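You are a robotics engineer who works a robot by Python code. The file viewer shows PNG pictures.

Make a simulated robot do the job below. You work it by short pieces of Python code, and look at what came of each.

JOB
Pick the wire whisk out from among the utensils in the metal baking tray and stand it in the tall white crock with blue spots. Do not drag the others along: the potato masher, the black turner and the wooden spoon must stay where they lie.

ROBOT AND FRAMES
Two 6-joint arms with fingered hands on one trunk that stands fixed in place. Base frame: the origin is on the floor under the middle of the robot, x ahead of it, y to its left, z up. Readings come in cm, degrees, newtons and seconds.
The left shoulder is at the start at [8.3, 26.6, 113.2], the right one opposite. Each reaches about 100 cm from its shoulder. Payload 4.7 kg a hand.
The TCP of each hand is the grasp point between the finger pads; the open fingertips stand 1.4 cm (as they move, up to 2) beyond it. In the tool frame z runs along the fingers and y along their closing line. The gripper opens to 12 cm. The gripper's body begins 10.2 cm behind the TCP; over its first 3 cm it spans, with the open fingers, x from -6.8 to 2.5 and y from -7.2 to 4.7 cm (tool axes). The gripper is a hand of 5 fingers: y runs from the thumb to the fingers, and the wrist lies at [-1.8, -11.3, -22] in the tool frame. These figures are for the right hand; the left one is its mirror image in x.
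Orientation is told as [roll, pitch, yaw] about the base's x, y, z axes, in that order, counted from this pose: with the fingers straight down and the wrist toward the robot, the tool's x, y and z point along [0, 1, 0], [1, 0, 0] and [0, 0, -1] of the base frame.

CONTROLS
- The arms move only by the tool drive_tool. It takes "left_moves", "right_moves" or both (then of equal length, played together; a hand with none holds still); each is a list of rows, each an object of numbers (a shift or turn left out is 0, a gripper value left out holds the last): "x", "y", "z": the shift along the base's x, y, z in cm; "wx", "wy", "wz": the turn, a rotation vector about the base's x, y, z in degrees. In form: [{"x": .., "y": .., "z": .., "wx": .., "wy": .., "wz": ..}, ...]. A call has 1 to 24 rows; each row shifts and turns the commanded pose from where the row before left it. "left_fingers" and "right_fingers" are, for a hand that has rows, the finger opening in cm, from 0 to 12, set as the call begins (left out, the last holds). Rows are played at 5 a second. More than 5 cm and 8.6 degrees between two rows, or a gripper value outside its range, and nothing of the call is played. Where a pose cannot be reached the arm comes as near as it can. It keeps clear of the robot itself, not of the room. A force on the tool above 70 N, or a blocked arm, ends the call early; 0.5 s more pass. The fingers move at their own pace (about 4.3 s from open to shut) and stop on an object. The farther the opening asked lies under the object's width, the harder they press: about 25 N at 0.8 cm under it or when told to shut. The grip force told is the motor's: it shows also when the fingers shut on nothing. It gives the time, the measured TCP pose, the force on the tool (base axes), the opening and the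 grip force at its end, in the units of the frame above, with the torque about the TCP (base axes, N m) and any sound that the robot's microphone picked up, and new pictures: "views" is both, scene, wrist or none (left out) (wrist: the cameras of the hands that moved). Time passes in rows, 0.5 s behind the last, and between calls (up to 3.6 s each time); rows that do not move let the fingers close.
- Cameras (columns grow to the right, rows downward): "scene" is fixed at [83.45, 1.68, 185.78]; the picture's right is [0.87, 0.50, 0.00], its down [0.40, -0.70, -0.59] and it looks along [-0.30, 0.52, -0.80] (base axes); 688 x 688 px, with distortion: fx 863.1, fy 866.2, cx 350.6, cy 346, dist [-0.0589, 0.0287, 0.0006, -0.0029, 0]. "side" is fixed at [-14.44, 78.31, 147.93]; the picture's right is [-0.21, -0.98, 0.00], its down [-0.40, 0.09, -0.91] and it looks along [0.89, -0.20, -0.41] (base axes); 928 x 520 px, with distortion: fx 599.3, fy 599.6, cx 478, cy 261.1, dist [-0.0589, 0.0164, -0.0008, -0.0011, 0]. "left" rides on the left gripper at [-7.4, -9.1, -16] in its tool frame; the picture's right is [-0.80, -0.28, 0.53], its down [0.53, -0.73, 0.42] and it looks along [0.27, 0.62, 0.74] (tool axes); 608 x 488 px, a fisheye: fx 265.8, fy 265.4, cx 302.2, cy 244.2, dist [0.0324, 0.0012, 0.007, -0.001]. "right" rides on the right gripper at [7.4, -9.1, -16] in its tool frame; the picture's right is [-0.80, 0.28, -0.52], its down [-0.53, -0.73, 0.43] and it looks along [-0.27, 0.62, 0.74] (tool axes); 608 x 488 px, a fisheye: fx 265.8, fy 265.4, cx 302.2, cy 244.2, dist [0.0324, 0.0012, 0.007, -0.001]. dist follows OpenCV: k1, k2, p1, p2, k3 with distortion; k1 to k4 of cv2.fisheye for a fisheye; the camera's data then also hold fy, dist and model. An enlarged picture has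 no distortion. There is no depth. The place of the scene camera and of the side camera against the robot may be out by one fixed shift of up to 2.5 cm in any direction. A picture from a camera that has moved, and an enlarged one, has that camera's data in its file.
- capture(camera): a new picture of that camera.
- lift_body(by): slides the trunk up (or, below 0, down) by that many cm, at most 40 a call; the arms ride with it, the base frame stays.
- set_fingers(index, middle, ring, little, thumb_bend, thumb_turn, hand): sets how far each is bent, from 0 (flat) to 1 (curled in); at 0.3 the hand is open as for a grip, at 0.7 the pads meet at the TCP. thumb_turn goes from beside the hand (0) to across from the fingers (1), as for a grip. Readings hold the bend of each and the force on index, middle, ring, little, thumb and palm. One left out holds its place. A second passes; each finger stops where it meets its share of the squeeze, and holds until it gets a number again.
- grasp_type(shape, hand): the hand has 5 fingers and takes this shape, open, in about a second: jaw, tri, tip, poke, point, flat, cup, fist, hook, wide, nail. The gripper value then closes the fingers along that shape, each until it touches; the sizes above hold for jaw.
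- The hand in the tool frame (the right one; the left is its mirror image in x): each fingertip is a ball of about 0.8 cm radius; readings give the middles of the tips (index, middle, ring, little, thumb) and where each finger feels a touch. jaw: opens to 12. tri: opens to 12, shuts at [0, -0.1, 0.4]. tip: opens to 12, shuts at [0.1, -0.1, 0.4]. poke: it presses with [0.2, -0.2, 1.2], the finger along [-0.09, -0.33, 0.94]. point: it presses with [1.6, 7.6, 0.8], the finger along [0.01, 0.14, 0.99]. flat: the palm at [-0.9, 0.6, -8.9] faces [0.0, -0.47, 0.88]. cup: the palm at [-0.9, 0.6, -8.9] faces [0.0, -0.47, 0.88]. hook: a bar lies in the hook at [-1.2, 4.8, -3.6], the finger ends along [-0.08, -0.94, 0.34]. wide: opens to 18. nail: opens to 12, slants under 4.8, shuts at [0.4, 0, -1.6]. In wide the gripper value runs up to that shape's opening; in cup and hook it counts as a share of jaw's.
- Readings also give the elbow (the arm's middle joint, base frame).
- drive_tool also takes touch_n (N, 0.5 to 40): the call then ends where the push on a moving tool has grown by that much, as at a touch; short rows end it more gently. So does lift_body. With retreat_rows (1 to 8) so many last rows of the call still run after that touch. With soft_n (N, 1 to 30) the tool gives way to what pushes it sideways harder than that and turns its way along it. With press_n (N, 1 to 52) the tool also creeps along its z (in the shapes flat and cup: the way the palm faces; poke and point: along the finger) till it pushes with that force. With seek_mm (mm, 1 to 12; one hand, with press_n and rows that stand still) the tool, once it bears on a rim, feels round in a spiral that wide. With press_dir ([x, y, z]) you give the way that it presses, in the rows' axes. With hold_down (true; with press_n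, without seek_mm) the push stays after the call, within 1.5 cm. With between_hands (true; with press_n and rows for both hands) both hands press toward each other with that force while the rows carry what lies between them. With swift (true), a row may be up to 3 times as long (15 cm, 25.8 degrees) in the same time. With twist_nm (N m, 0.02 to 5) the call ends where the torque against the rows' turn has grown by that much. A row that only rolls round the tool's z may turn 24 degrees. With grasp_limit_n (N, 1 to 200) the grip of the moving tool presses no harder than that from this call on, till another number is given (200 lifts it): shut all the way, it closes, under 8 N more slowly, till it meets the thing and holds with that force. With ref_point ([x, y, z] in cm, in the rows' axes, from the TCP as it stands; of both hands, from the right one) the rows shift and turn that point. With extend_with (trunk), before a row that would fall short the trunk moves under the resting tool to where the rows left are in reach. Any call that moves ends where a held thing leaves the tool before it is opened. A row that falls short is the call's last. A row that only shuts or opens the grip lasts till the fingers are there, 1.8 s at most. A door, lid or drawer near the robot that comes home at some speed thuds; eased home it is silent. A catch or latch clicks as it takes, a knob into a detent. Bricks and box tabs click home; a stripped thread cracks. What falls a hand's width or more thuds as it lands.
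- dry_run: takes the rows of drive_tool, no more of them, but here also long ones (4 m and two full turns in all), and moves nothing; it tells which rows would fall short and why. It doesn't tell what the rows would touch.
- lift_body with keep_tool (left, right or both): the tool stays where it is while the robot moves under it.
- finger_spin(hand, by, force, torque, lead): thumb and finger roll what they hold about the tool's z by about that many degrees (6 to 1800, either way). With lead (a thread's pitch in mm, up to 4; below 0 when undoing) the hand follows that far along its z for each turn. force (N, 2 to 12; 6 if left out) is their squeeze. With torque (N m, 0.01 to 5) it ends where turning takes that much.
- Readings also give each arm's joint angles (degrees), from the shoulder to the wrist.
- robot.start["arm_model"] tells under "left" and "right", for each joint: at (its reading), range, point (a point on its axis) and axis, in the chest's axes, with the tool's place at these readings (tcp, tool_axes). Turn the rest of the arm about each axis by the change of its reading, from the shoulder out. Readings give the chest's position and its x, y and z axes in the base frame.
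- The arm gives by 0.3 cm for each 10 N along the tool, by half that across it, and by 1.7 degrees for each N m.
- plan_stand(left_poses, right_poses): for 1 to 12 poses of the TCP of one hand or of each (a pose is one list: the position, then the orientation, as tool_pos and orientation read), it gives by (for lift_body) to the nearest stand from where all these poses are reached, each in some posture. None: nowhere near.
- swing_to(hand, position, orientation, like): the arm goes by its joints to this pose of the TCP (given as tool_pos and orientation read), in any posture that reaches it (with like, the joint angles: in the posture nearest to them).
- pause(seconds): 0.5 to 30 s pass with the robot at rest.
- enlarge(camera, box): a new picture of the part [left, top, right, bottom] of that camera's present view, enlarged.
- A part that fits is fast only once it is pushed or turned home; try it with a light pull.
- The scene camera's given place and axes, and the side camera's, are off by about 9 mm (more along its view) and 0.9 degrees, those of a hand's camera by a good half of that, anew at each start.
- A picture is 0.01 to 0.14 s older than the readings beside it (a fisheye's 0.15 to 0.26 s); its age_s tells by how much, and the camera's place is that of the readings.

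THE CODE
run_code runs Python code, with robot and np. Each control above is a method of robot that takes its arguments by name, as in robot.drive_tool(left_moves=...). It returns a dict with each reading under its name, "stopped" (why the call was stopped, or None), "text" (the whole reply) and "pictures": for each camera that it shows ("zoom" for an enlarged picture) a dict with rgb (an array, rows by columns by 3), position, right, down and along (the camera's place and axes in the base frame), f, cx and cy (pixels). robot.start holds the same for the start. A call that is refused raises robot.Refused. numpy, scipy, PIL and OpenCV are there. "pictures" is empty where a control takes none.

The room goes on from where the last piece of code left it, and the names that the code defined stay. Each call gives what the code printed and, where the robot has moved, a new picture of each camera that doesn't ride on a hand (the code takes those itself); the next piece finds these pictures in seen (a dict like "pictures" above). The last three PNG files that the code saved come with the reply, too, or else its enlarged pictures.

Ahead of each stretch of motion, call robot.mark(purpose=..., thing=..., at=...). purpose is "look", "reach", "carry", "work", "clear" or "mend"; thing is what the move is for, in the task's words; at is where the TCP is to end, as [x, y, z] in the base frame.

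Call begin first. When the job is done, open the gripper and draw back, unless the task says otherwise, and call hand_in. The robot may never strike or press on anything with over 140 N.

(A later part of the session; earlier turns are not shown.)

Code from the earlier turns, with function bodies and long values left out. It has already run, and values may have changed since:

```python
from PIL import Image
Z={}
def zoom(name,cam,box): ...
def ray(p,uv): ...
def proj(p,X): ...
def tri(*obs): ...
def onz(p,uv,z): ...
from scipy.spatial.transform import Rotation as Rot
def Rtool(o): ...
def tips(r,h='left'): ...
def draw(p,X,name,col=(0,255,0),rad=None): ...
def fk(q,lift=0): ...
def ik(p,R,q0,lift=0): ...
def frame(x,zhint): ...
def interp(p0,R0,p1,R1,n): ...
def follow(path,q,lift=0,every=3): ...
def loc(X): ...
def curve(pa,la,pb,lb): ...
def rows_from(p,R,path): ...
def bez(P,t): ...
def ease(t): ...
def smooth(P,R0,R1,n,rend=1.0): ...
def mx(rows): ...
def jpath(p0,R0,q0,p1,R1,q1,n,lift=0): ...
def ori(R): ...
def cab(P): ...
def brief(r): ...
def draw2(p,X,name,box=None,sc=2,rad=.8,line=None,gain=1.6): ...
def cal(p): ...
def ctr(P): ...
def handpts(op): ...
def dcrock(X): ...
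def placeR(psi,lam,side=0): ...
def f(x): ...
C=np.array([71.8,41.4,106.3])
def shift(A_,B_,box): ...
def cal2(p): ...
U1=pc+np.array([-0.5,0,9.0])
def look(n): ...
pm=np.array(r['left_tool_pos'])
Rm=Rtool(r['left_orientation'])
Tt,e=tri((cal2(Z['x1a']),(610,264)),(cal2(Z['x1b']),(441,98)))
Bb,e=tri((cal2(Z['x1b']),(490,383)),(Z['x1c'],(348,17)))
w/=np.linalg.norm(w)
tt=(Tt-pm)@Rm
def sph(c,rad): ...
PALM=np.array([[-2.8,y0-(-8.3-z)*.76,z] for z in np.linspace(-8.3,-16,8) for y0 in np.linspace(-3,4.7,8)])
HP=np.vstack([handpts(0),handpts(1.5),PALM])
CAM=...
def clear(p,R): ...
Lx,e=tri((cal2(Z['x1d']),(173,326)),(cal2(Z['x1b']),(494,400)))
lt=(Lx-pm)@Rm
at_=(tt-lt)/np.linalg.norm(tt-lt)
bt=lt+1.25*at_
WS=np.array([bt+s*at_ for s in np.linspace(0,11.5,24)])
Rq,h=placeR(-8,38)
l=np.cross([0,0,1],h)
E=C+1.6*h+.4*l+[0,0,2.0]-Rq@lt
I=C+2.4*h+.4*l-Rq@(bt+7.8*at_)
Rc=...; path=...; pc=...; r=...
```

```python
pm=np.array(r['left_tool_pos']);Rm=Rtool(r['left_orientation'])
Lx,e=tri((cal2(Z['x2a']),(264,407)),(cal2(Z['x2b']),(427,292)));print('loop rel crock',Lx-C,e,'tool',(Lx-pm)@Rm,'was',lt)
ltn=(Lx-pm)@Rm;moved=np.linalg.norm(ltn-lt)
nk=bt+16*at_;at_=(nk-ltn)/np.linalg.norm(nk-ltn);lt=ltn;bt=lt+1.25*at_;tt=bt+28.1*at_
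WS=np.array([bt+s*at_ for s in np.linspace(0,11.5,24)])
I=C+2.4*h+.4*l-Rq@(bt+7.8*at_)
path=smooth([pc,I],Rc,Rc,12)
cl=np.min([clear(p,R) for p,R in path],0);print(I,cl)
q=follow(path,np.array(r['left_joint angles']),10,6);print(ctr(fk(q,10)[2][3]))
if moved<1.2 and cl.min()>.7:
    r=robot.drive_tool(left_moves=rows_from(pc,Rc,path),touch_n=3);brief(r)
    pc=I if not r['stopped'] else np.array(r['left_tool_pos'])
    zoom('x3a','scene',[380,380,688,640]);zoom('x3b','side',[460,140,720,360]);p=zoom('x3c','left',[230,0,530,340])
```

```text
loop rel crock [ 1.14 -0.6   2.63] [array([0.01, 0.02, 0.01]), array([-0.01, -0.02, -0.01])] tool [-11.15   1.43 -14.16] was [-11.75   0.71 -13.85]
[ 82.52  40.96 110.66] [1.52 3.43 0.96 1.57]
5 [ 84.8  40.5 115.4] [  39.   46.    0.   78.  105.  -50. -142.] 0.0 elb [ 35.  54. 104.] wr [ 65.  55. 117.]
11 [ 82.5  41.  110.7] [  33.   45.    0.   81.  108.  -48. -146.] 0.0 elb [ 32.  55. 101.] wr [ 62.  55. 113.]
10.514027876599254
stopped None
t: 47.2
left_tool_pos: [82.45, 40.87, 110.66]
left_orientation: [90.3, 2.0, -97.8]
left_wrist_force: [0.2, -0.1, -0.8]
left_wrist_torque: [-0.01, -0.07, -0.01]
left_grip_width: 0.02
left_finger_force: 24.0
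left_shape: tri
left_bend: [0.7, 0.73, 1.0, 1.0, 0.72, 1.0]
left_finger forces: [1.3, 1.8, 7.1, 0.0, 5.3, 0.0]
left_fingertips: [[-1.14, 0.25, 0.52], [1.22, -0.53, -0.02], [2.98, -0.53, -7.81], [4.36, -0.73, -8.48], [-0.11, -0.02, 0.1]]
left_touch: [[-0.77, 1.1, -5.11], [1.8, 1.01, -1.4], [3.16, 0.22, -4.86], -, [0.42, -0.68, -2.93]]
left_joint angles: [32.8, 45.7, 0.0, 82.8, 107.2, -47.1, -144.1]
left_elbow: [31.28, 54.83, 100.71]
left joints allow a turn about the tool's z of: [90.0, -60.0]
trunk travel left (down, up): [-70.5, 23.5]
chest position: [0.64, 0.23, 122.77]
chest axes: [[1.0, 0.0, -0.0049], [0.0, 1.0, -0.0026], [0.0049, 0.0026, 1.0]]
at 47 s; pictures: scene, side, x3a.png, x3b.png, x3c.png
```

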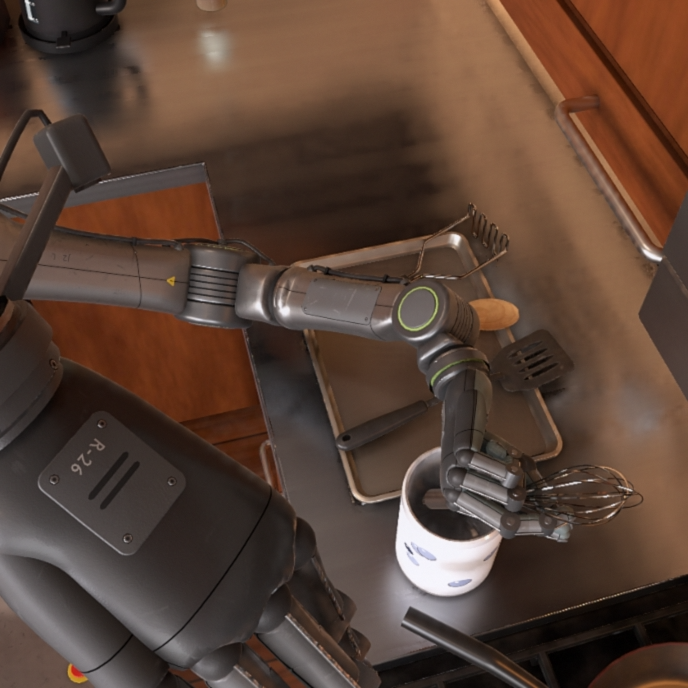

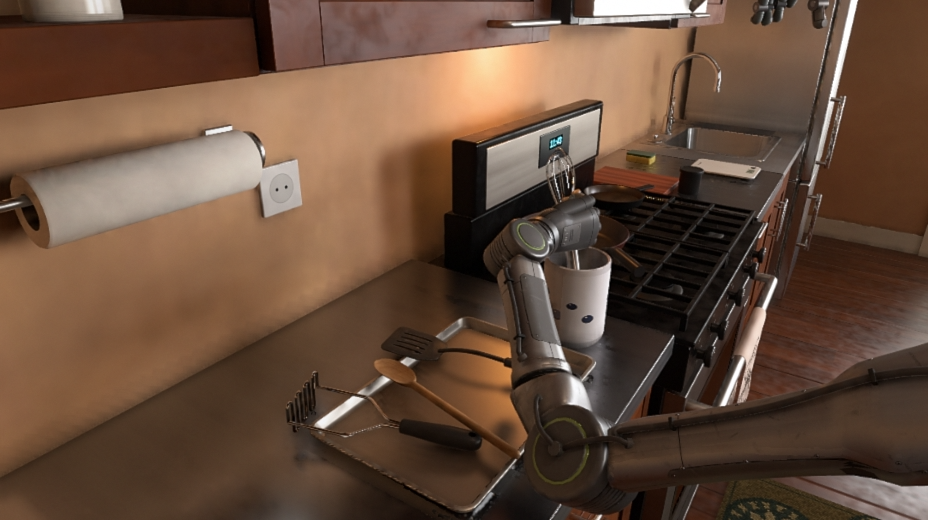

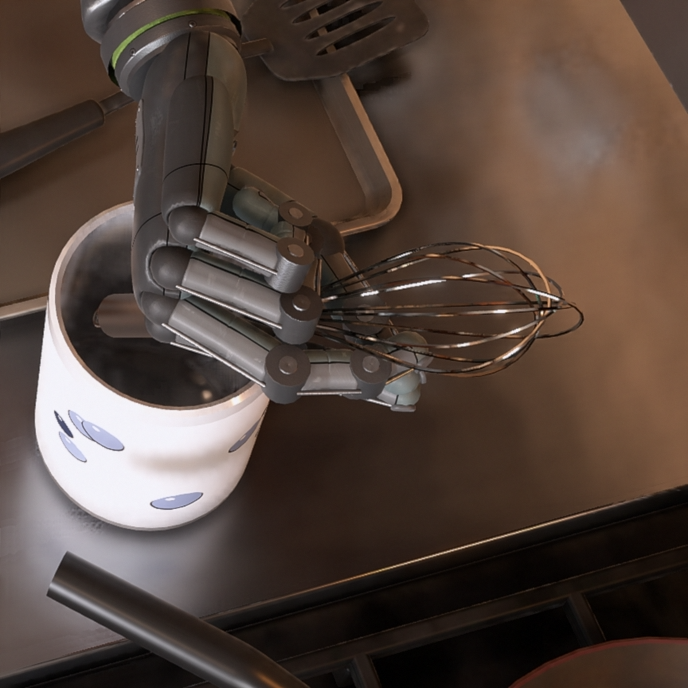

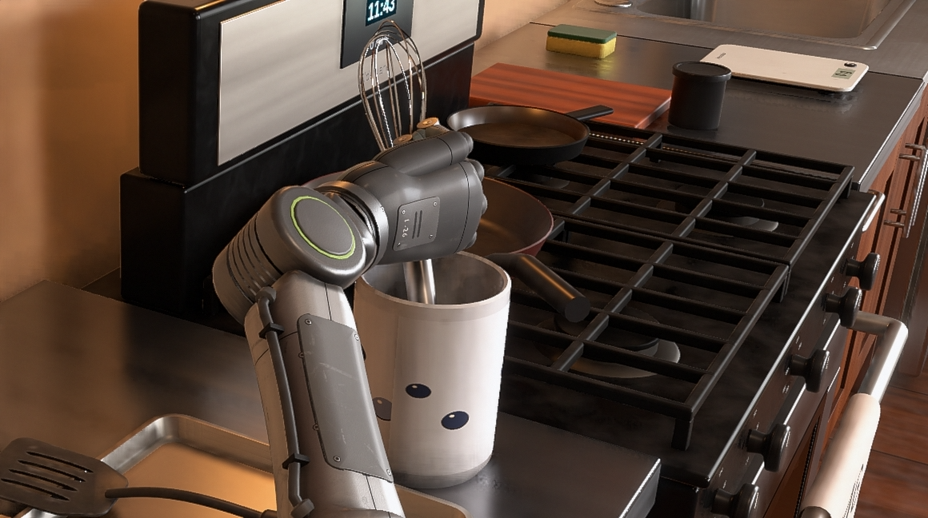

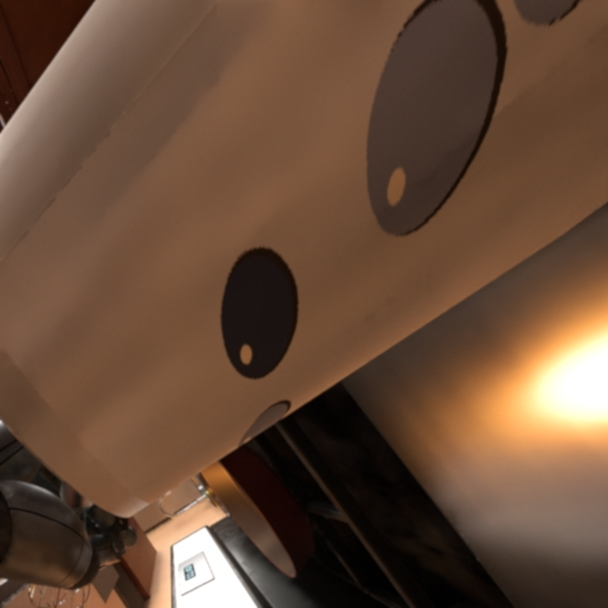

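```python
robot.mark(purpose='carry',thing='wire whisk',at=(C+4*h+[0,0,3]).tolist())
P1=pc-0.8*h-[0,0,0.3]
r=robot.drive_tool(left_moves=rows_from(pc,Rc,interp(pc,Rc,P1,Rc,3))+[{}],left_fingers=1.2,touch_n=4);brief(r)
pc=P1 if not r['stopped'] else np.array(r['left_tool_pos'])
zoom('x4a','scene',[380,380,688,640]);zoom('x4b','side',[460,140,720,360]);p=zoom('x4c','right',[40,130,190,290])
```

```text
stopped None
t: 48.7
left_tool_pos: [81.83, 40.94, 110.32]
left_orientation: [90.3, 2.0, -97.8]
left_wrist_force: [-1.0, 1.1, -0.1]
left_wrist_torque: [-0.01, 0.0, 0.04]
left_grip_width: 1.55
left_finger_force: 4.9
left_shape: tri
left_bend: [0.66, 0.65, 0.96, 0.97, 0.64, 1.0]
left_finger forces: [0.0, 2.0, 3.0, 0.0, 0.7, 0.0]
left_fingertips: [[-1.1, 1.49, 0.49], [1.11, 1.63, 0.5], [2.97, -0.79, -6.77], [4.34, -0.99, -7.48], [0.0, -1.97, 0.45]]
left_touch: [-, [1.54, 1.35, -0.02], [2.67, -0.35, -4.03], -, [0.57, -2.12, -1.51]]
left_joint angles: [31.6, 46.2, 0.0, 84.0, 107.6, -46.6, -143.9]
left_elbow: [30.2, 54.96, 100.65]
left joints allow a turn about the tool's z of: [90.0, -60.0]
trunk travel left (down, up): [-70.5, 23.5]
chest position: [0.62, 0.44, 122.85]
chest axes: [[1.0, 0.0, -0.0047], [0.0, 1.0, -0.0026], [0.0047, 0.0026, 1.0]]
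at 49 s; pictures: scene, side, x4a.png, x4b.png, x4c.png
```

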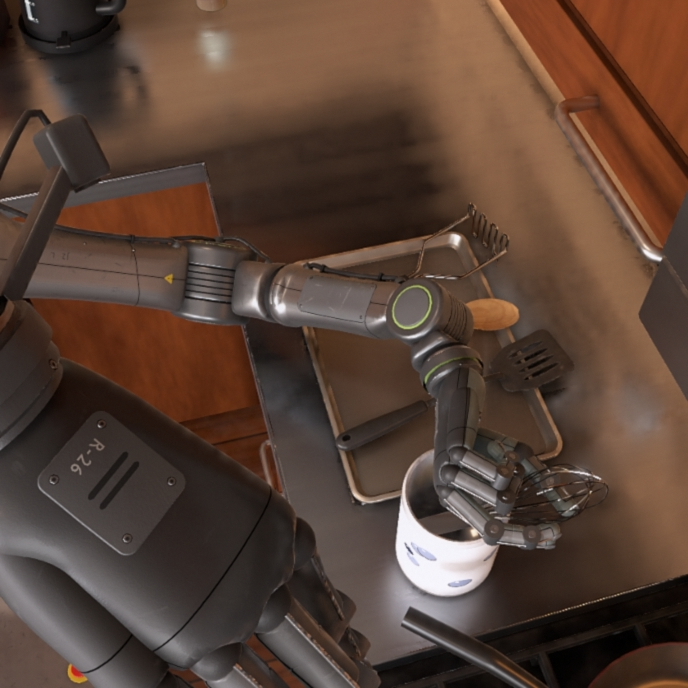

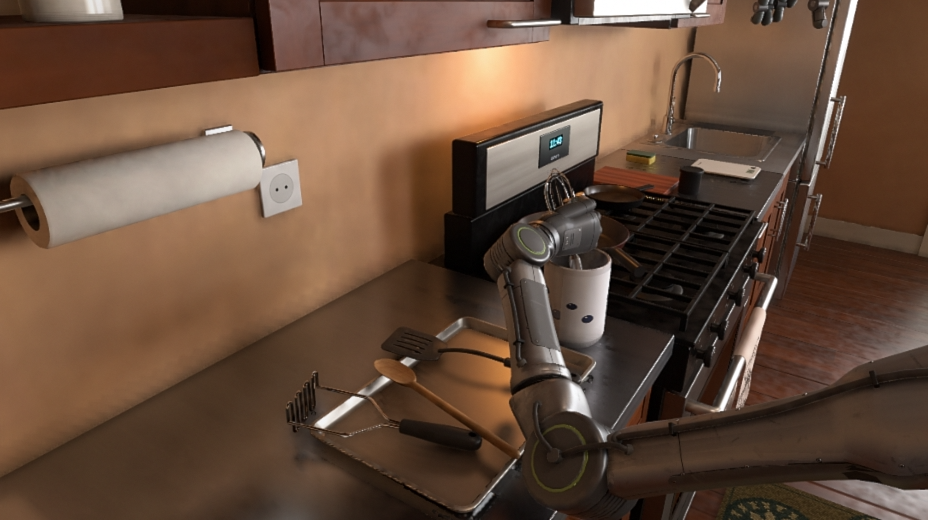

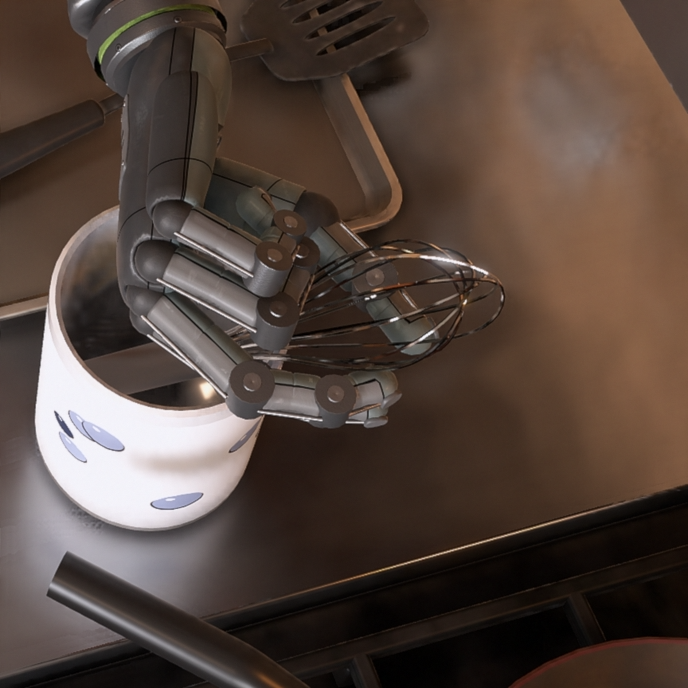

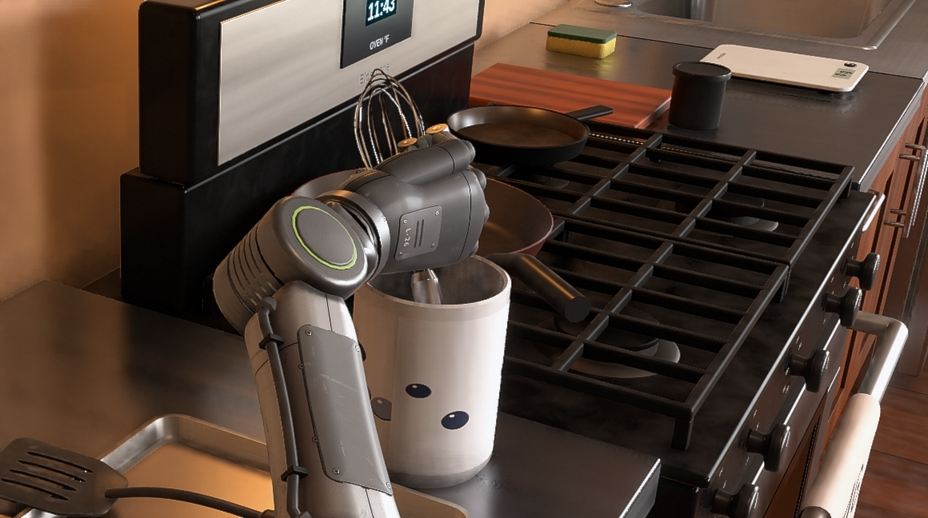

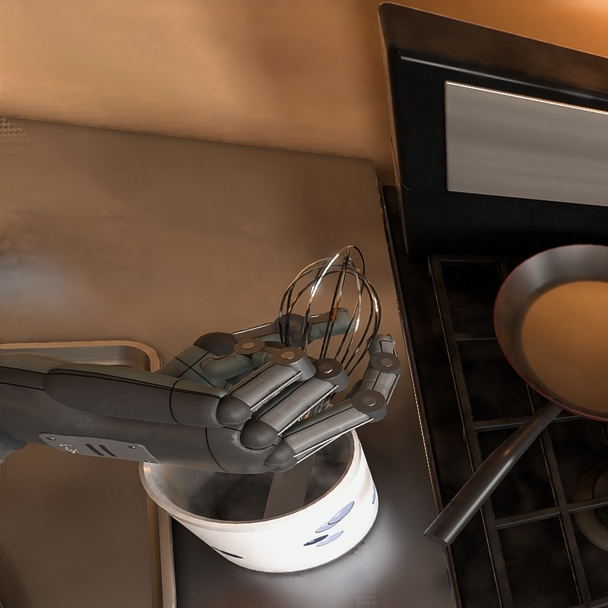

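```python
pm=np.array(r['left_tool_pos']);Rm=Rtool(r['left_orientation'])
Tt,e=tri((cal2(Z['x4a']),(500,280)),(cal2(Z['x4b']),(379,69)));print('tip',Tt,e)
Nn,e=tri((cal2(Z['x4a']),(216,343)),(cal2(Z['x4b']),(423,272)));print('neck',Nn,e,np.linalg.norm(Tt-Nn))
Hh=curve(cal2(Z['x4b']),[(423,272),(428,298)],cal2(Z['x4a']),[(100,372),(170,356),(240,338),(300,325)]);print(Hh,np.linalg.norm(Hh-Tt,axis=1))
o,d=ray(cal2(Z['x4b']),(423,272))
ts=np.linspace(90,115,2000);X=o+ts[:,None]*d;i=np.argmin(np.abs(np.linalg.norm(X-Tt,axis=1)-16.5));print(X[i],proj(cal2(Z['x4a']),X[i]))
w=Tt-X[i];w/=np.linalg.norm(w);print(w,np.degrees(np.arccos(w[2])))
for s_ in (-1.25,0,5,8.5,11.6,13,15,17,19,21,23):
    Y=Tt-(28.1-s_)*w;print(s_,Y-C,'r',np.hypot(*(Y-C)[:2]).round(1),'tool',(Y-pm)@Rm,proj(cal2(Z['x4a']),Y).round())
```

```text
tip [ 84.22  42.06 118.61] [array([-0.1 , -0.19, -0.12]), array([0.1 , 0.19, 0.12])]
neck [ 74.52  40.96 105.39] [array([0.02, 0.04, 0.02]), array([-0.02, -0.04, -0.02])] 16.438449553743457
[[ 74.61  40.96 105.37]
 [ 73.52  40.86 103.7 ]] [16.4  18.39]
[ 74.1   41.17 105.61] [[211.21 332.68]]
[0.61 0.05 0.79] 37.97597953499205
-1.25 [ -5.57  -0.93 -10.82] r 5.6 tool [-14.66   3.1  -15.47] [[ 43. 361.]]
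0 [-4.81 -0.86 -9.84] r 4.9 tool [-13.69   2.89 -14.72] [[ 58. 359.]]
5 [-1.74 -0.59 -5.89] r 1.8 tool [ -9.79   2.07 -11.7 ] [[120. 348.]]
8.5 [ 0.4  -0.4  -3.14] r 0.6 tool [-7.06  1.49 -9.58] [[167. 340.]]
11.6 [ 2.3  -0.23 -0.69] r 2.3 tool [-4.64  0.98 -7.71] [[211. 333.]]
13 [ 3.16 -0.15  0.41] r 3.2 tool [-3.55  0.75 -6.86] [[232. 329.]]
15 [ 4.39 -0.05  1.99] r 4.4 tool [-1.99  0.43 -5.66] [[263. 324.]]
17 [5.61 0.06 3.56] r 5.6 tool [-0.43  0.1  -4.45] [[294. 318.]]
19 [6.84 0.17 5.14] r 6.8 tool [ 1.13 -0.23 -3.24] [[327. 313.]]
21 [8.07 0.28 6.72] r 8.1 tool [ 2.69 -0.56 -2.03] [[362. 307.]]
23 [9.29 0.39 8.29] r 9.3 tool [ 4.25 -0.89 -0.82] [[397. 301.]]
at 49 s; pictures: none, as the robot has not moved
```

```python
ring=Tt-(28.1-20.5)*w
hw=np.r_[w[:2],0];hw/=np.linalg.norm(hw);axw=np.cross(hw,[0,0,1])
ring1=C+np.array([3.1,0.1,5.7])
HP=np.vstack([handpts(1.5),PALM])
path=[];n=10
for k in range(1,n+1):
    t=ease(k/n);Q=Rot.from_rotvec(axw*np.radians(19)*t).as_matrix()
    rc=ring+(ring1-ring)*t
    path.append((rc+Q@(pc-ring),Q@Rc))
    print(path[-1][0]-C,clear(*path[-1])[:2],'loop',rc+Q@(-21.75*w)-C)
HPo=np.vstack([handpts(o) for o in (1.5,3,5,7,9)]);print(dcrock(path[-1][0]+HPo@path[-1][1].T).min())
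q=follow(path,np.array(r['left_joint angles']),10,5);print(ctr(fk(q,10)[2][3]))
rows=rows_from(pc,Rc,path);d=robot.dry_run(left_moves=rows)['text'];print(d)
if d.startswith('every') and min(clear(*x)[:2].min() for x in path)>.55:
    robot.mark(purpose='carry',thing='wire whisk',at=path[-1][0].tolist())
    r=robot.drive_tool(left_moves=rows,touch_n=3);brief(r)
    pc,Rc=path[-1] if not r['stopped'] else (np.array(r['left_tool_pos']),Rtool(r['left_orientation']))
    zoom('x5a','scene',[380,380,640,640]);zoom('x5b','side',[460,140,720,360]);p=zoom('x5c','left',[200,120,520,420])
```

```text
[ 9.72 -0.34  4.06] [0.93 4.37] loop [ -5.52  -0.91 -11.09]
[ 9.38 -0.34  4.07] [0.54 4.4 ] loop [ -5.42  -0.88 -11.5 ]
[ 8.96 -0.35  4.09] [0.19 4.48] loop [ -5.28  -0.84 -12.01]
[ 8.47 -0.36  4.1 ] [0.   4.64] loop [ -5.11  -0.79 -12.56]
[ 7.94 -0.38  4.13] [0.   4.77] loop [ -4.9   -0.74 -13.11]
[ 7.41 -0.39  4.15] [0.   4.89] loop [ -4.67  -0.68 -13.62]
[ 6.9  -0.4   4.18] [0.   4.96] loop [ -4.44  -0.63 -14.07]
[ 6.46 -0.41  4.21] [0.   5.01] loop [ -4.23  -0.58 -14.44]
[ 6.11 -0.42  4.23] [0.   5.05] loop [ -4.06  -0.55 -14.71]
[ 5.89 -0.43  4.25] [0.   5.07] loop [ -3.95  -0.52 -14.87]
0.0
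4 [ 79.7  41.  110.4] [  28.   46.    0.   85.  118.  -43. -161.] 0.0 elb [28. 55. 99.] wr [ 59.  55. 109.]
9 [ 77.7  41.  110.5] [  24.   45.    0.   89.  124.  -39. -172.] 1.34 elb [26. 56. 97.] wr [ 57.  55. 108.]
9.33845559037876
every row is in reach
left fingertips at the last pose, as now bent (base frame): [[78.3, 39.4, 109.5], [77.6, 39.1, 111.6], [70.4, 42.4, 111.3], [69.4, 42.6, 112.4], [78.2, 42.8, 110.9]]
at 49 s; pictures: scene, side
```

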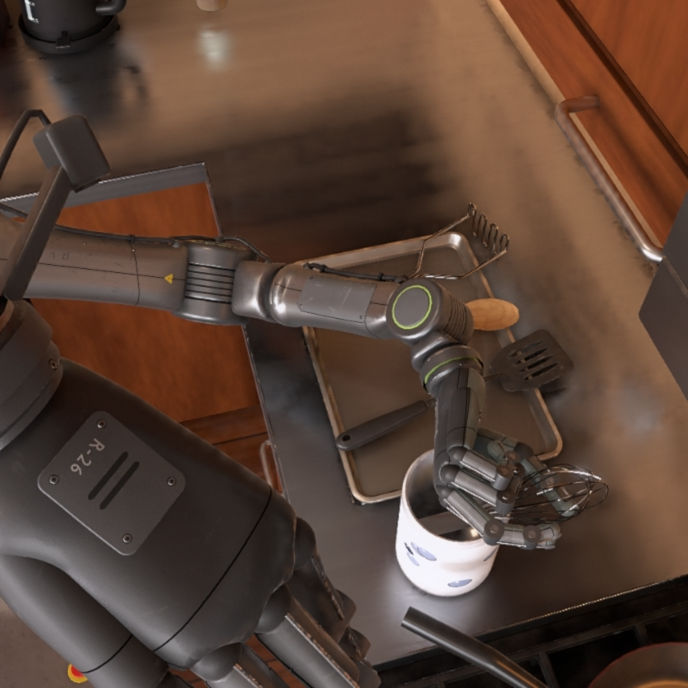

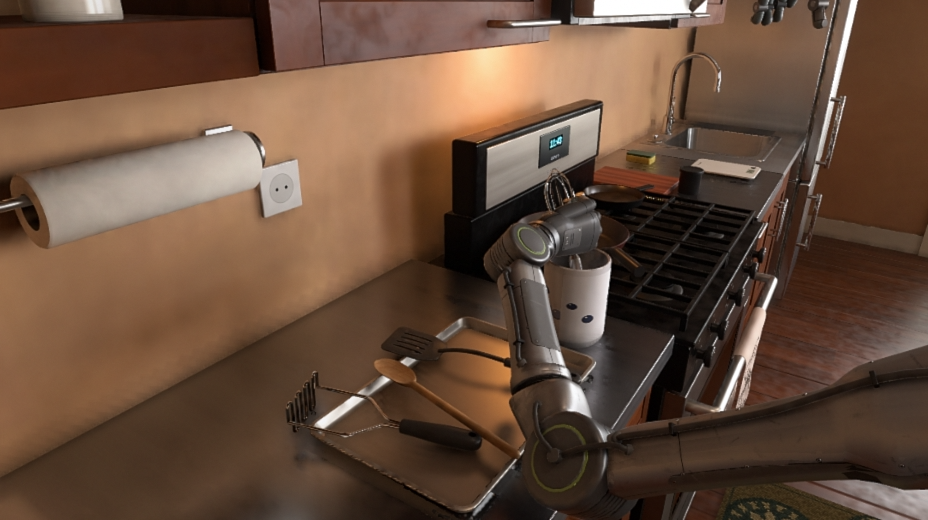

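```python
HP=np.vstack([handpts(1.5),handpts(2.3),PALM])
R2=Rot.from_rotvec(l*np.radians(5)).as_matrix()@Rc
P2=C+np.array([6.0,-0.2,3.2])
path=smooth([pc,P2],Rc,R2,9)
print(ori(R2),np.array([clear(*x)[:2] for x in path]).T)
print(dcrock(P2+HPo@R2.T).min())
q=follow(path,np.array(r['left_joint angles']),10,5);print(ctr(fk(q,10)[2][3]))
rows=rows_from(pc,Rc,path);d=robot.dry_run(left_moves=rows)['text'];print(d)
if d.startswith('every') and min(clear(*x)[:2].min() for x in path)>.7:
    robot.mark(purpose='carry',thing='wire whisk',at=P2.tolist())
    r=robot.drive_tool(left_moves=rows,left_fingers=2.2,touch_n=3);brief(r)
    pc,Rc=path[-1] if not r['stopped'] else (np.array(r['left_tool_pos']),Rtool(r['left_orientation']))
    zoom('x5a','scene',[380,380,640,640]);zoom('x5b','side',[460,140,720,360]);p=zoom('x5c','right',[40,130,190,290])
```

```text
[ 85.36   1.96 -98.16] [[1.21 1.26 1.26 1.31 1.28 1.23 1.15 1.02 0.96]
 [4.51 4.75 5.06 5.42 5.8  6.18 6.52 6.8  6.97]]
1.0520864396303784
4 [ 79.5  41.1 109.9] [  29.   48.    0.   87.  107.  -47. -140.] 0.0 elb [ 29.  56. 101.] wr [ 59.  55. 113.]
8 [ 77.8  41.2 109.5] [  28.   50.    0.   90.  106.  -47. -135.] 0.0 elb [ 28.  58. 101.] wr [ 58.  55. 113.]
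10.775015605188392
every row is in reach
left fingertips at the last pose, as now bent (base frame): [[77.9, 39.6, 108.3], [78.1, 39.4, 110.5], [71.4, 42.7, 113.1], [70.9, 42.9, 114.5], [78.4, 43.0, 109.6]]
stopped None
t: 51.3
left_tool_pos: [77.78, 41.07, 109.51]
left_orientation: [85.6, 2.3, -98.1]
left_wrist_force: [0.1, 0.4, -1.2]
left_wrist_torque: [-0.01, -0.05, -0.03]
left_grip_width: 2.16
left_finger_force: 0.1
left_shape: tri
left_bend: [0.62, 0.62, 0.95, 0.96, 0.63, 1.0]
left_finger forces: [0.0, 1.5, 1.4, 0.0, 1.2, 0.0]
left_fingertips: [[-1.02, 1.98, 0.49], [1.15, 2.04, 0.44], [3.01, -0.84, -6.65], [4.35, -1.02, -7.27], [0.03, -2.17, 0.38]]
left_touch: [-, [1.3, 1.65, -0.23], [3.09, 0.58, -3.69], -, [0.41, -1.77, -0.72]]
left_joint angles: [27.2, 50.0, 0.0, 91.9, 104.5, -46.2, -134.1]
left_elbow: [27.28, 57.66, 100.74]
left joints allow a turn about the tool's z of: [90.0, -70.0]
trunk travel left (down, up): [-70.5, 23.5]
chest position: [0.62, 0.45, 122.85]
chest axes: [[1.0, 0.0, -0.0047], [0.0, 1.0, -0.0027], [0.0047, 0.0027, 1.0]]
at 51 s; pictures: scene, side, x5a.png, x5b.png, x5c.png
```

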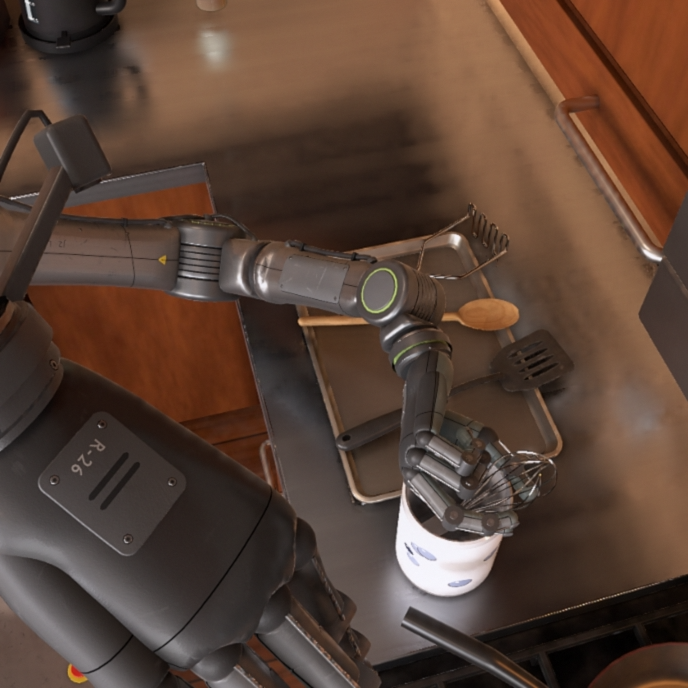

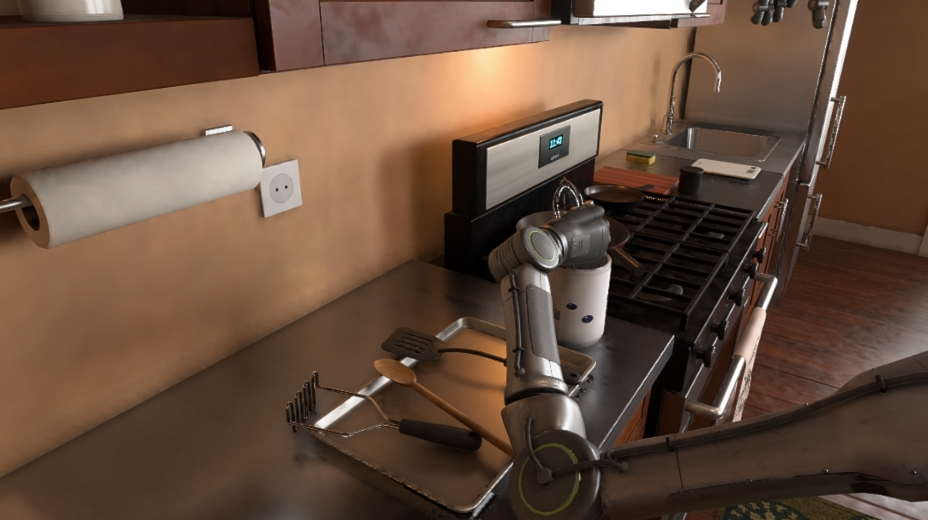

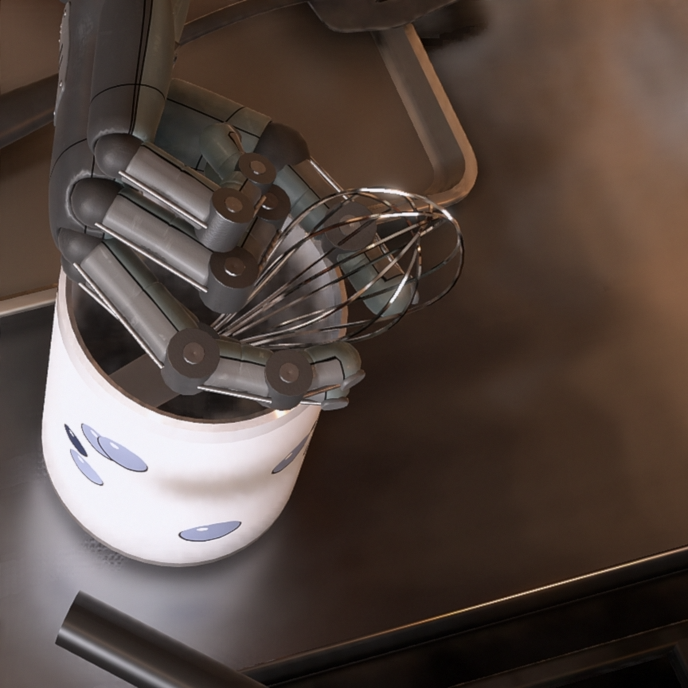

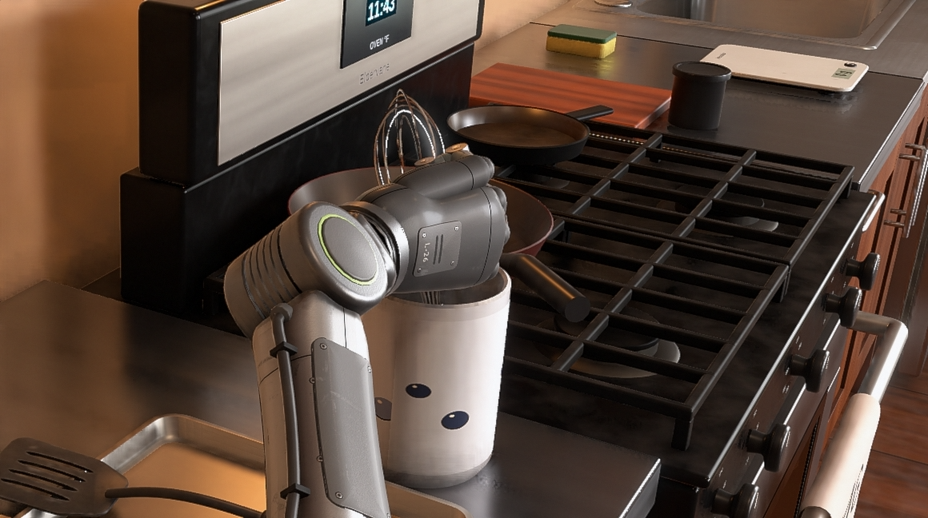

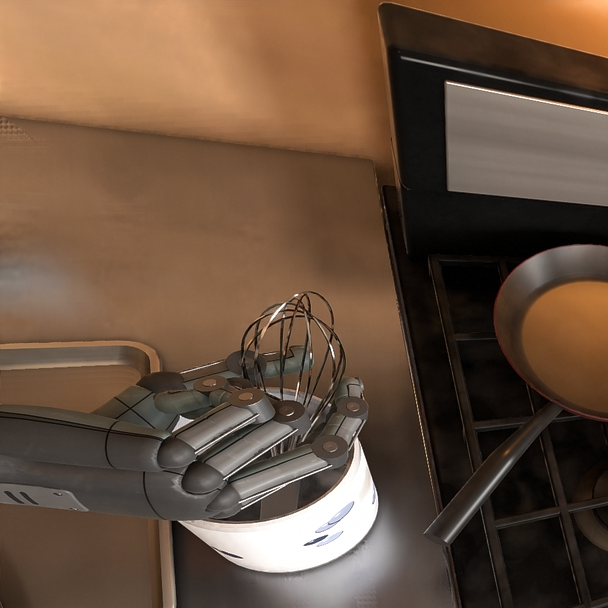

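```python
Tt,e=tri((cal2(Z['x5a']),(450,215)),(cal2(Z['x5b']),(401,90)));print('tip',Tt,e)
print('loop z about',Tt[2]-np.sqrt(29.35**2-(np.hypot(*(Tt-C)[:2])+4.8)**2))
OUT=pc+np.array([-17,3,13.])
robot.mark(purpose='clear',thing='wire whisk',at=OUT.tolist())
r=robot.drive_tool(left_moves=[{}]*2,left_fingers=9);brief(r)
zoom('x6a','scene',[380,380,640,640]);zoom('x6b','side',[460,140,720,360]);p=zoom('x6c','right',[40,130,190,290])
```

```text
tip [ 79.37  41.92 118.25] [array([-0.07, -0.12, -0.07]), array([0.07, 0.12, 0.07])]
loop z about 91.64301579125276
stopped None
t: 53.0
left_tool_pos: [77.76, 41.06, 109.54]
left_orientation: [85.6, 2.3, -98.1]
left_wrist_force: [0.1, 0.6, 0.0]
left_mean force: [-0.07, 0.06, -0.37]
left_wrist_torque: [0.0, 0.01, -0.01]
left_grip_width: 9.1
left_finger_force: 0.2
left_shape: tri
left_bend: [0.4, 0.4, 0.95, 0.96, 0.4, 0.99]
left_finger forces: [0.0, 0.0, 0.0, 0.0, 0.1, 0.1]
left_fingertips: [[-1.05, 5.43, 0.41], [1.06, 5.25, 0.55], [3.05, -0.86, -6.58], [4.35, -1.02, -7.27], [0.03, -5.49, 0.38]]
left_joint angles: [27.2, 50.0, 0.0, 91.9, 104.5, -46.3, -134.0]
left_elbow: [27.28, 57.66, 100.74]
left joints allow a turn about the tool's z of: [90.0, -70.0]
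trunk travel left (down, up): [-70.5, 23.5]
chest position: [0.6, 0.44, 122.85]
chest axes: [[1.0, 0.0, -0.0046], [0.0, 1.0, -0.0026], [0.0046, 0.0026, 1.0]]
at 53 s; pictures: scene, side, x6a.png, x6b.png, x6c.png
```

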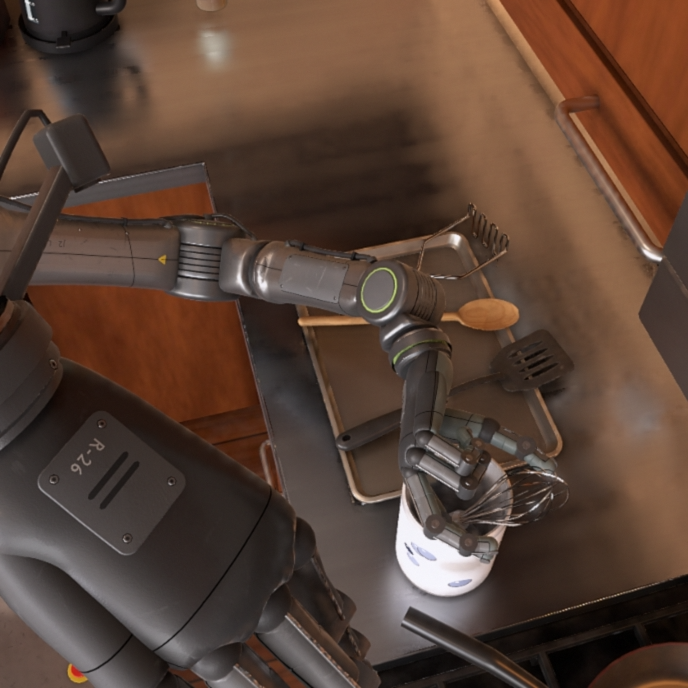

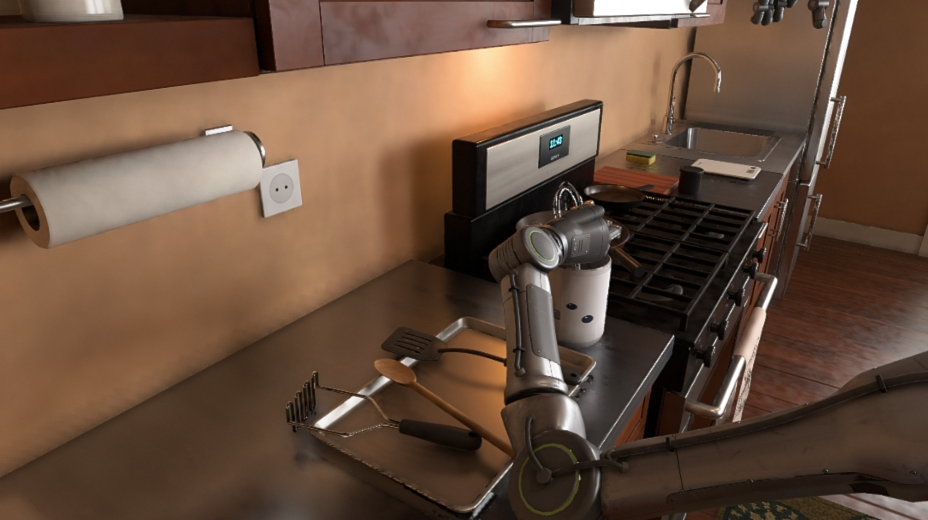

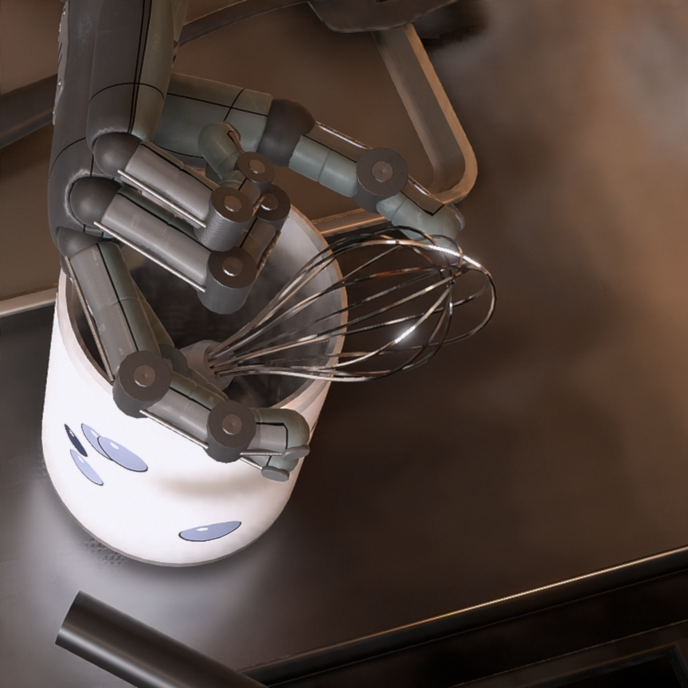

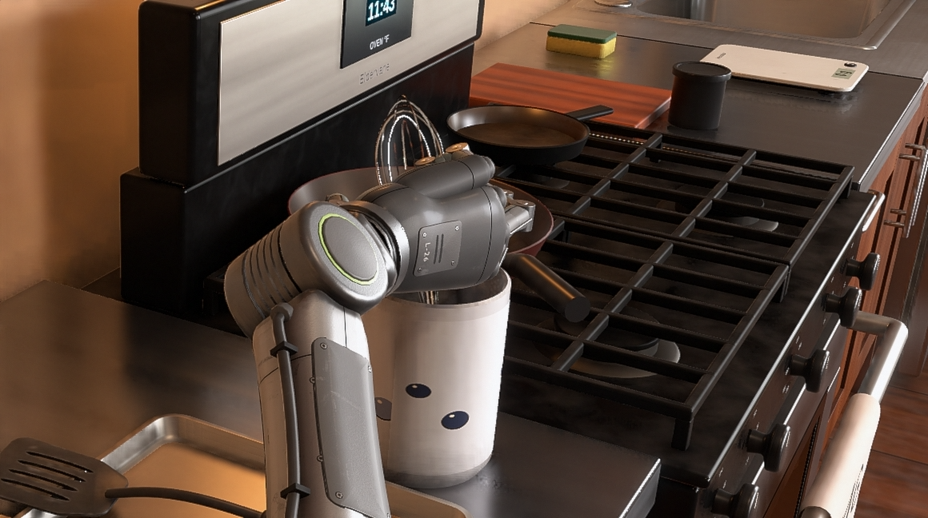

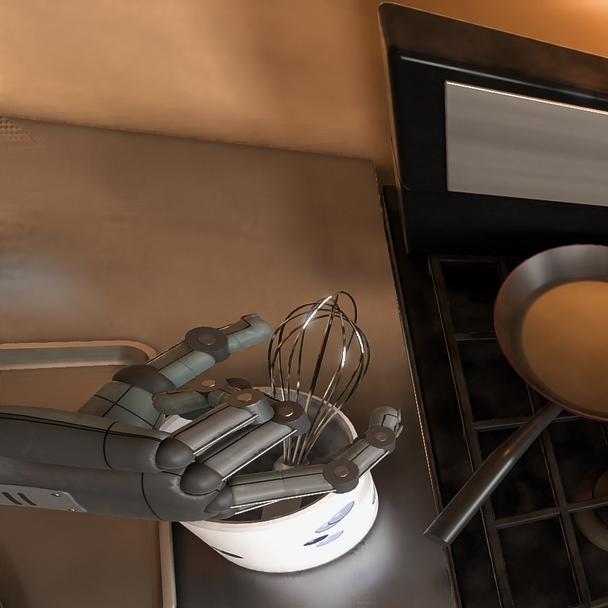

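```python
OUT=pc-18*h+[0,0,15]
R3=Rot.from_rotvec(l*np.radians(15)).as_matrix()@Rc
path=smooth([pc,pc-8*h+[0,0,3.5],OUT],Rc,R3,14)
HP=np.vstack([handpts(9),handpts(11),PALM])
print(np.array([clear(*x)[:2] for x in path]).T)
q=follow(path,np.array(r['left_joint angles']),10,2)
rows=rows_from(pc,Rc,path);d=robot.dry_run(left_moves=rows)['text'];print(d)
if d.startswith('every') and min(clear(*x)[:2].min() for x in path)>.8:
    robot.mark(purpose='clear',thing='wire whisk',at=OUT.tolist())
    r=robot.drive_tool(left_moves=rows,left_fingers=11);brief(r)
    zoom('f1','scene',[280,190,590,500]);zoom('c1c','scene',[370,430,540,610])
    for n,b in dict(masher=(140,190,300,275),masherhead=(405,30,515,150),spoon=(380,240,530,312),turner=(470,305,655,450),turnerhandle=(120,465,330,578),tray=(560,480,635,600)).items(): print(n,shift(Z['z1'],Z['f1'],b))
    print('crock',shift(Z['c1'],Z['c1c'],(140,415,285,525)))
    zoom('f1','scene',[280,190,590,500]);zoom('f2','scene',[380,400,610,630]);p=zoom('f3','side',[460,160,720,360])
```

```text
[[ 1.25  1.78  2.32  3.02  3.97  5.15  6.56  8.1   9.83 11.7  13.56 15.27
  16.68 17.66]
 [ 7.48  8.16  9.06 10.19 11.6  13.32 15.3  17.47 19.75 22.04 24.2  26.14
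  27.71 28.78]]
1 [ 76.4  41.4 110.2] [  26.   52.    0.   93.  105.  -47. -132.] 0.0 elb [ 27.  59. 102.] wr [ 57.  56. 115.]
3 [ 74.1  41.7 111.5] [  25.   56.    0.   97.  105.  -46. -126.] 0.0 elb [ 25.  61. 103.] wr [ 54.  56. 117.]
5 [ 71.   42.1 113.7] [  23.   62.    0.  102.  107.  -44. -119.] 0.0 elb [ 23.  63. 106.] wr [ 52.  56. 120.]
7 [ 67.7  42.6 116.5] [  20.   70.    0.  107.  111.  -42. -114.] 0.0 elb [ 20.  66. 111.] wr [ 49.  57. 124.]
9 [ 64.4  43.1 119.7] [  17.   80.    0.  111.  120.  -38. -113.] 0.0 elb [ 17.  68. 118.] wr [ 46.  57. 128.]
11 [ 61.7  43.5 122.6] [  13.   92.    0.  113.  134.  -33. -119.] 0.0 elb [ 13.  69. 125.] wr [ 43.  57. 132.]
13 [ 60.   43.7 124.5] [   4.  106.    0.  113.  163.  -27. -140.] 0.0 elb [ 11.  68. 135.] wr [ 42.  58. 134.]
every row is in reach
left fingertips at the last pose, as now bent (base frame): [[59.2, 38.3, 123.2], [59.9, 38.2, 125.1], [54.8, 45.0, 129.6], [54.6, 45.2, 131.0], [61.1, 49.0, 124.6]]
stopped None
t: 56.6
left_tool_pos: [60.32, 43.51, 124.4]
left_orientation: [70.3, 1.8, -98.8]
left_wrist_force: [-0.1, 0.0, 0.7]
left_wrist_torque: [-0.04, -0.01, 0.03]
left_grip_width: 11.1
left_finger_force: 0.0
left_shape: tri
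left_bend: [0.33, 0.33, 0.95, 0.96, 0.33, 0.98]
left_finger forces: [0.1, 0.0, 0.0, 0.0, 0.1, 0.0]
left_fingertips: [[-0.95, 6.34, 0.5], [1.04, 6.22, 0.47], [3.05, -0.86, -6.58], [4.35, -1.02, -7.27], [0.0, -6.54, 0.44]]
left_joint angles: [5.2, 105.0, 0.0, 113.9, 159.6, -26.8, -137.1]
left_elbow: [10.64, 67.85, 134.23]
left joints allow a turn about the tool's z of: [0.0, 0.0]
trunk travel left (down, up): [-70.5, 23.5]
chest position: [0.52, 0.42, 122.75]
chest axes: [[1.0, 0.0, -0.004], [0.0, 1.0, -0.0033], [0.004, 0.0033, 1.0]]
masher (array([-6,  3]), 0.56)
masherhead (array([0, 0]), 0.96)
spoon (array([0, 0]), 0.98)
turner (array([0, 0]), 0.63)
turnerhandle (array([0, 0]), 0.99)
tray (array([0, 0]), 0.99)
crock (array([1, 1]), 0.99)
at 57 s; pictures: scene, side, f1.png, f2.png, f3.png
```

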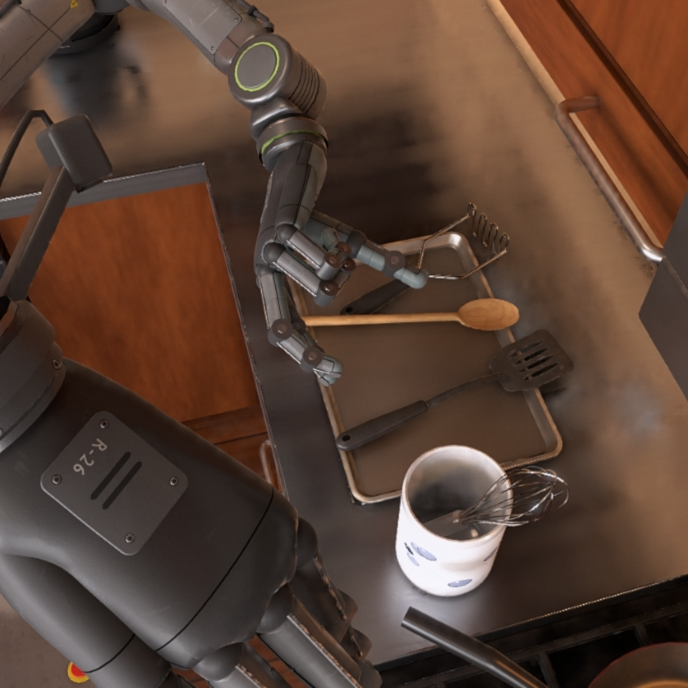

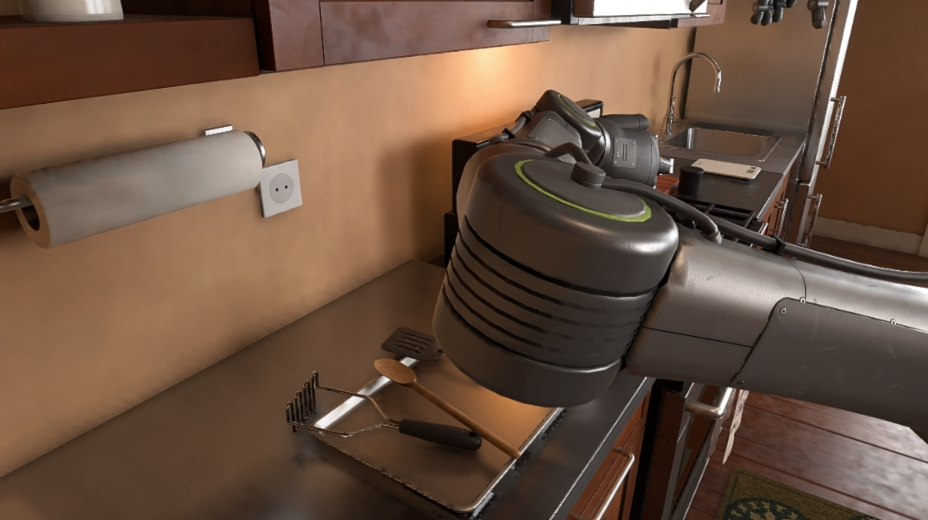

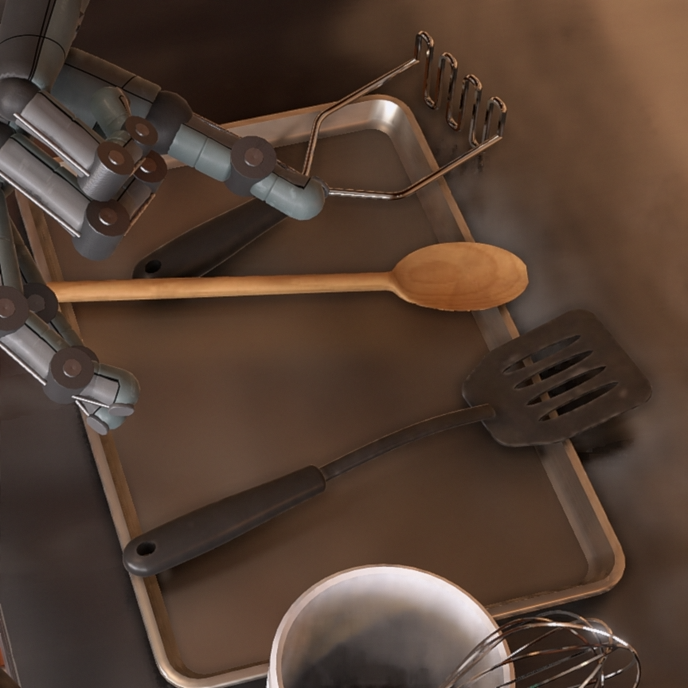

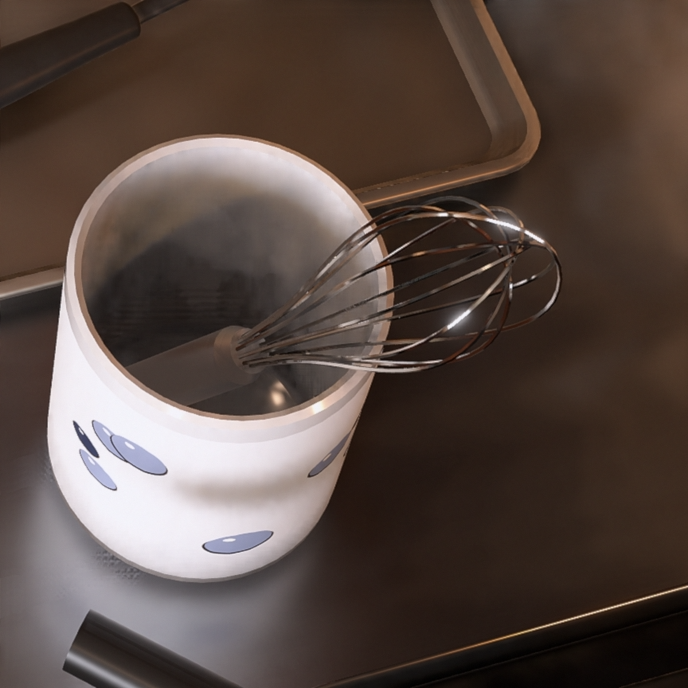

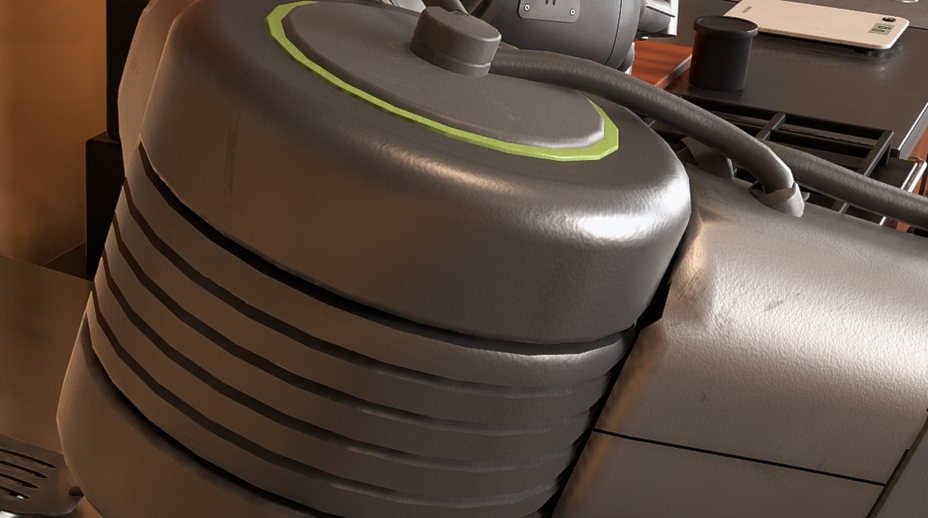

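Request:
hand_in()

```text
Handed in.
```

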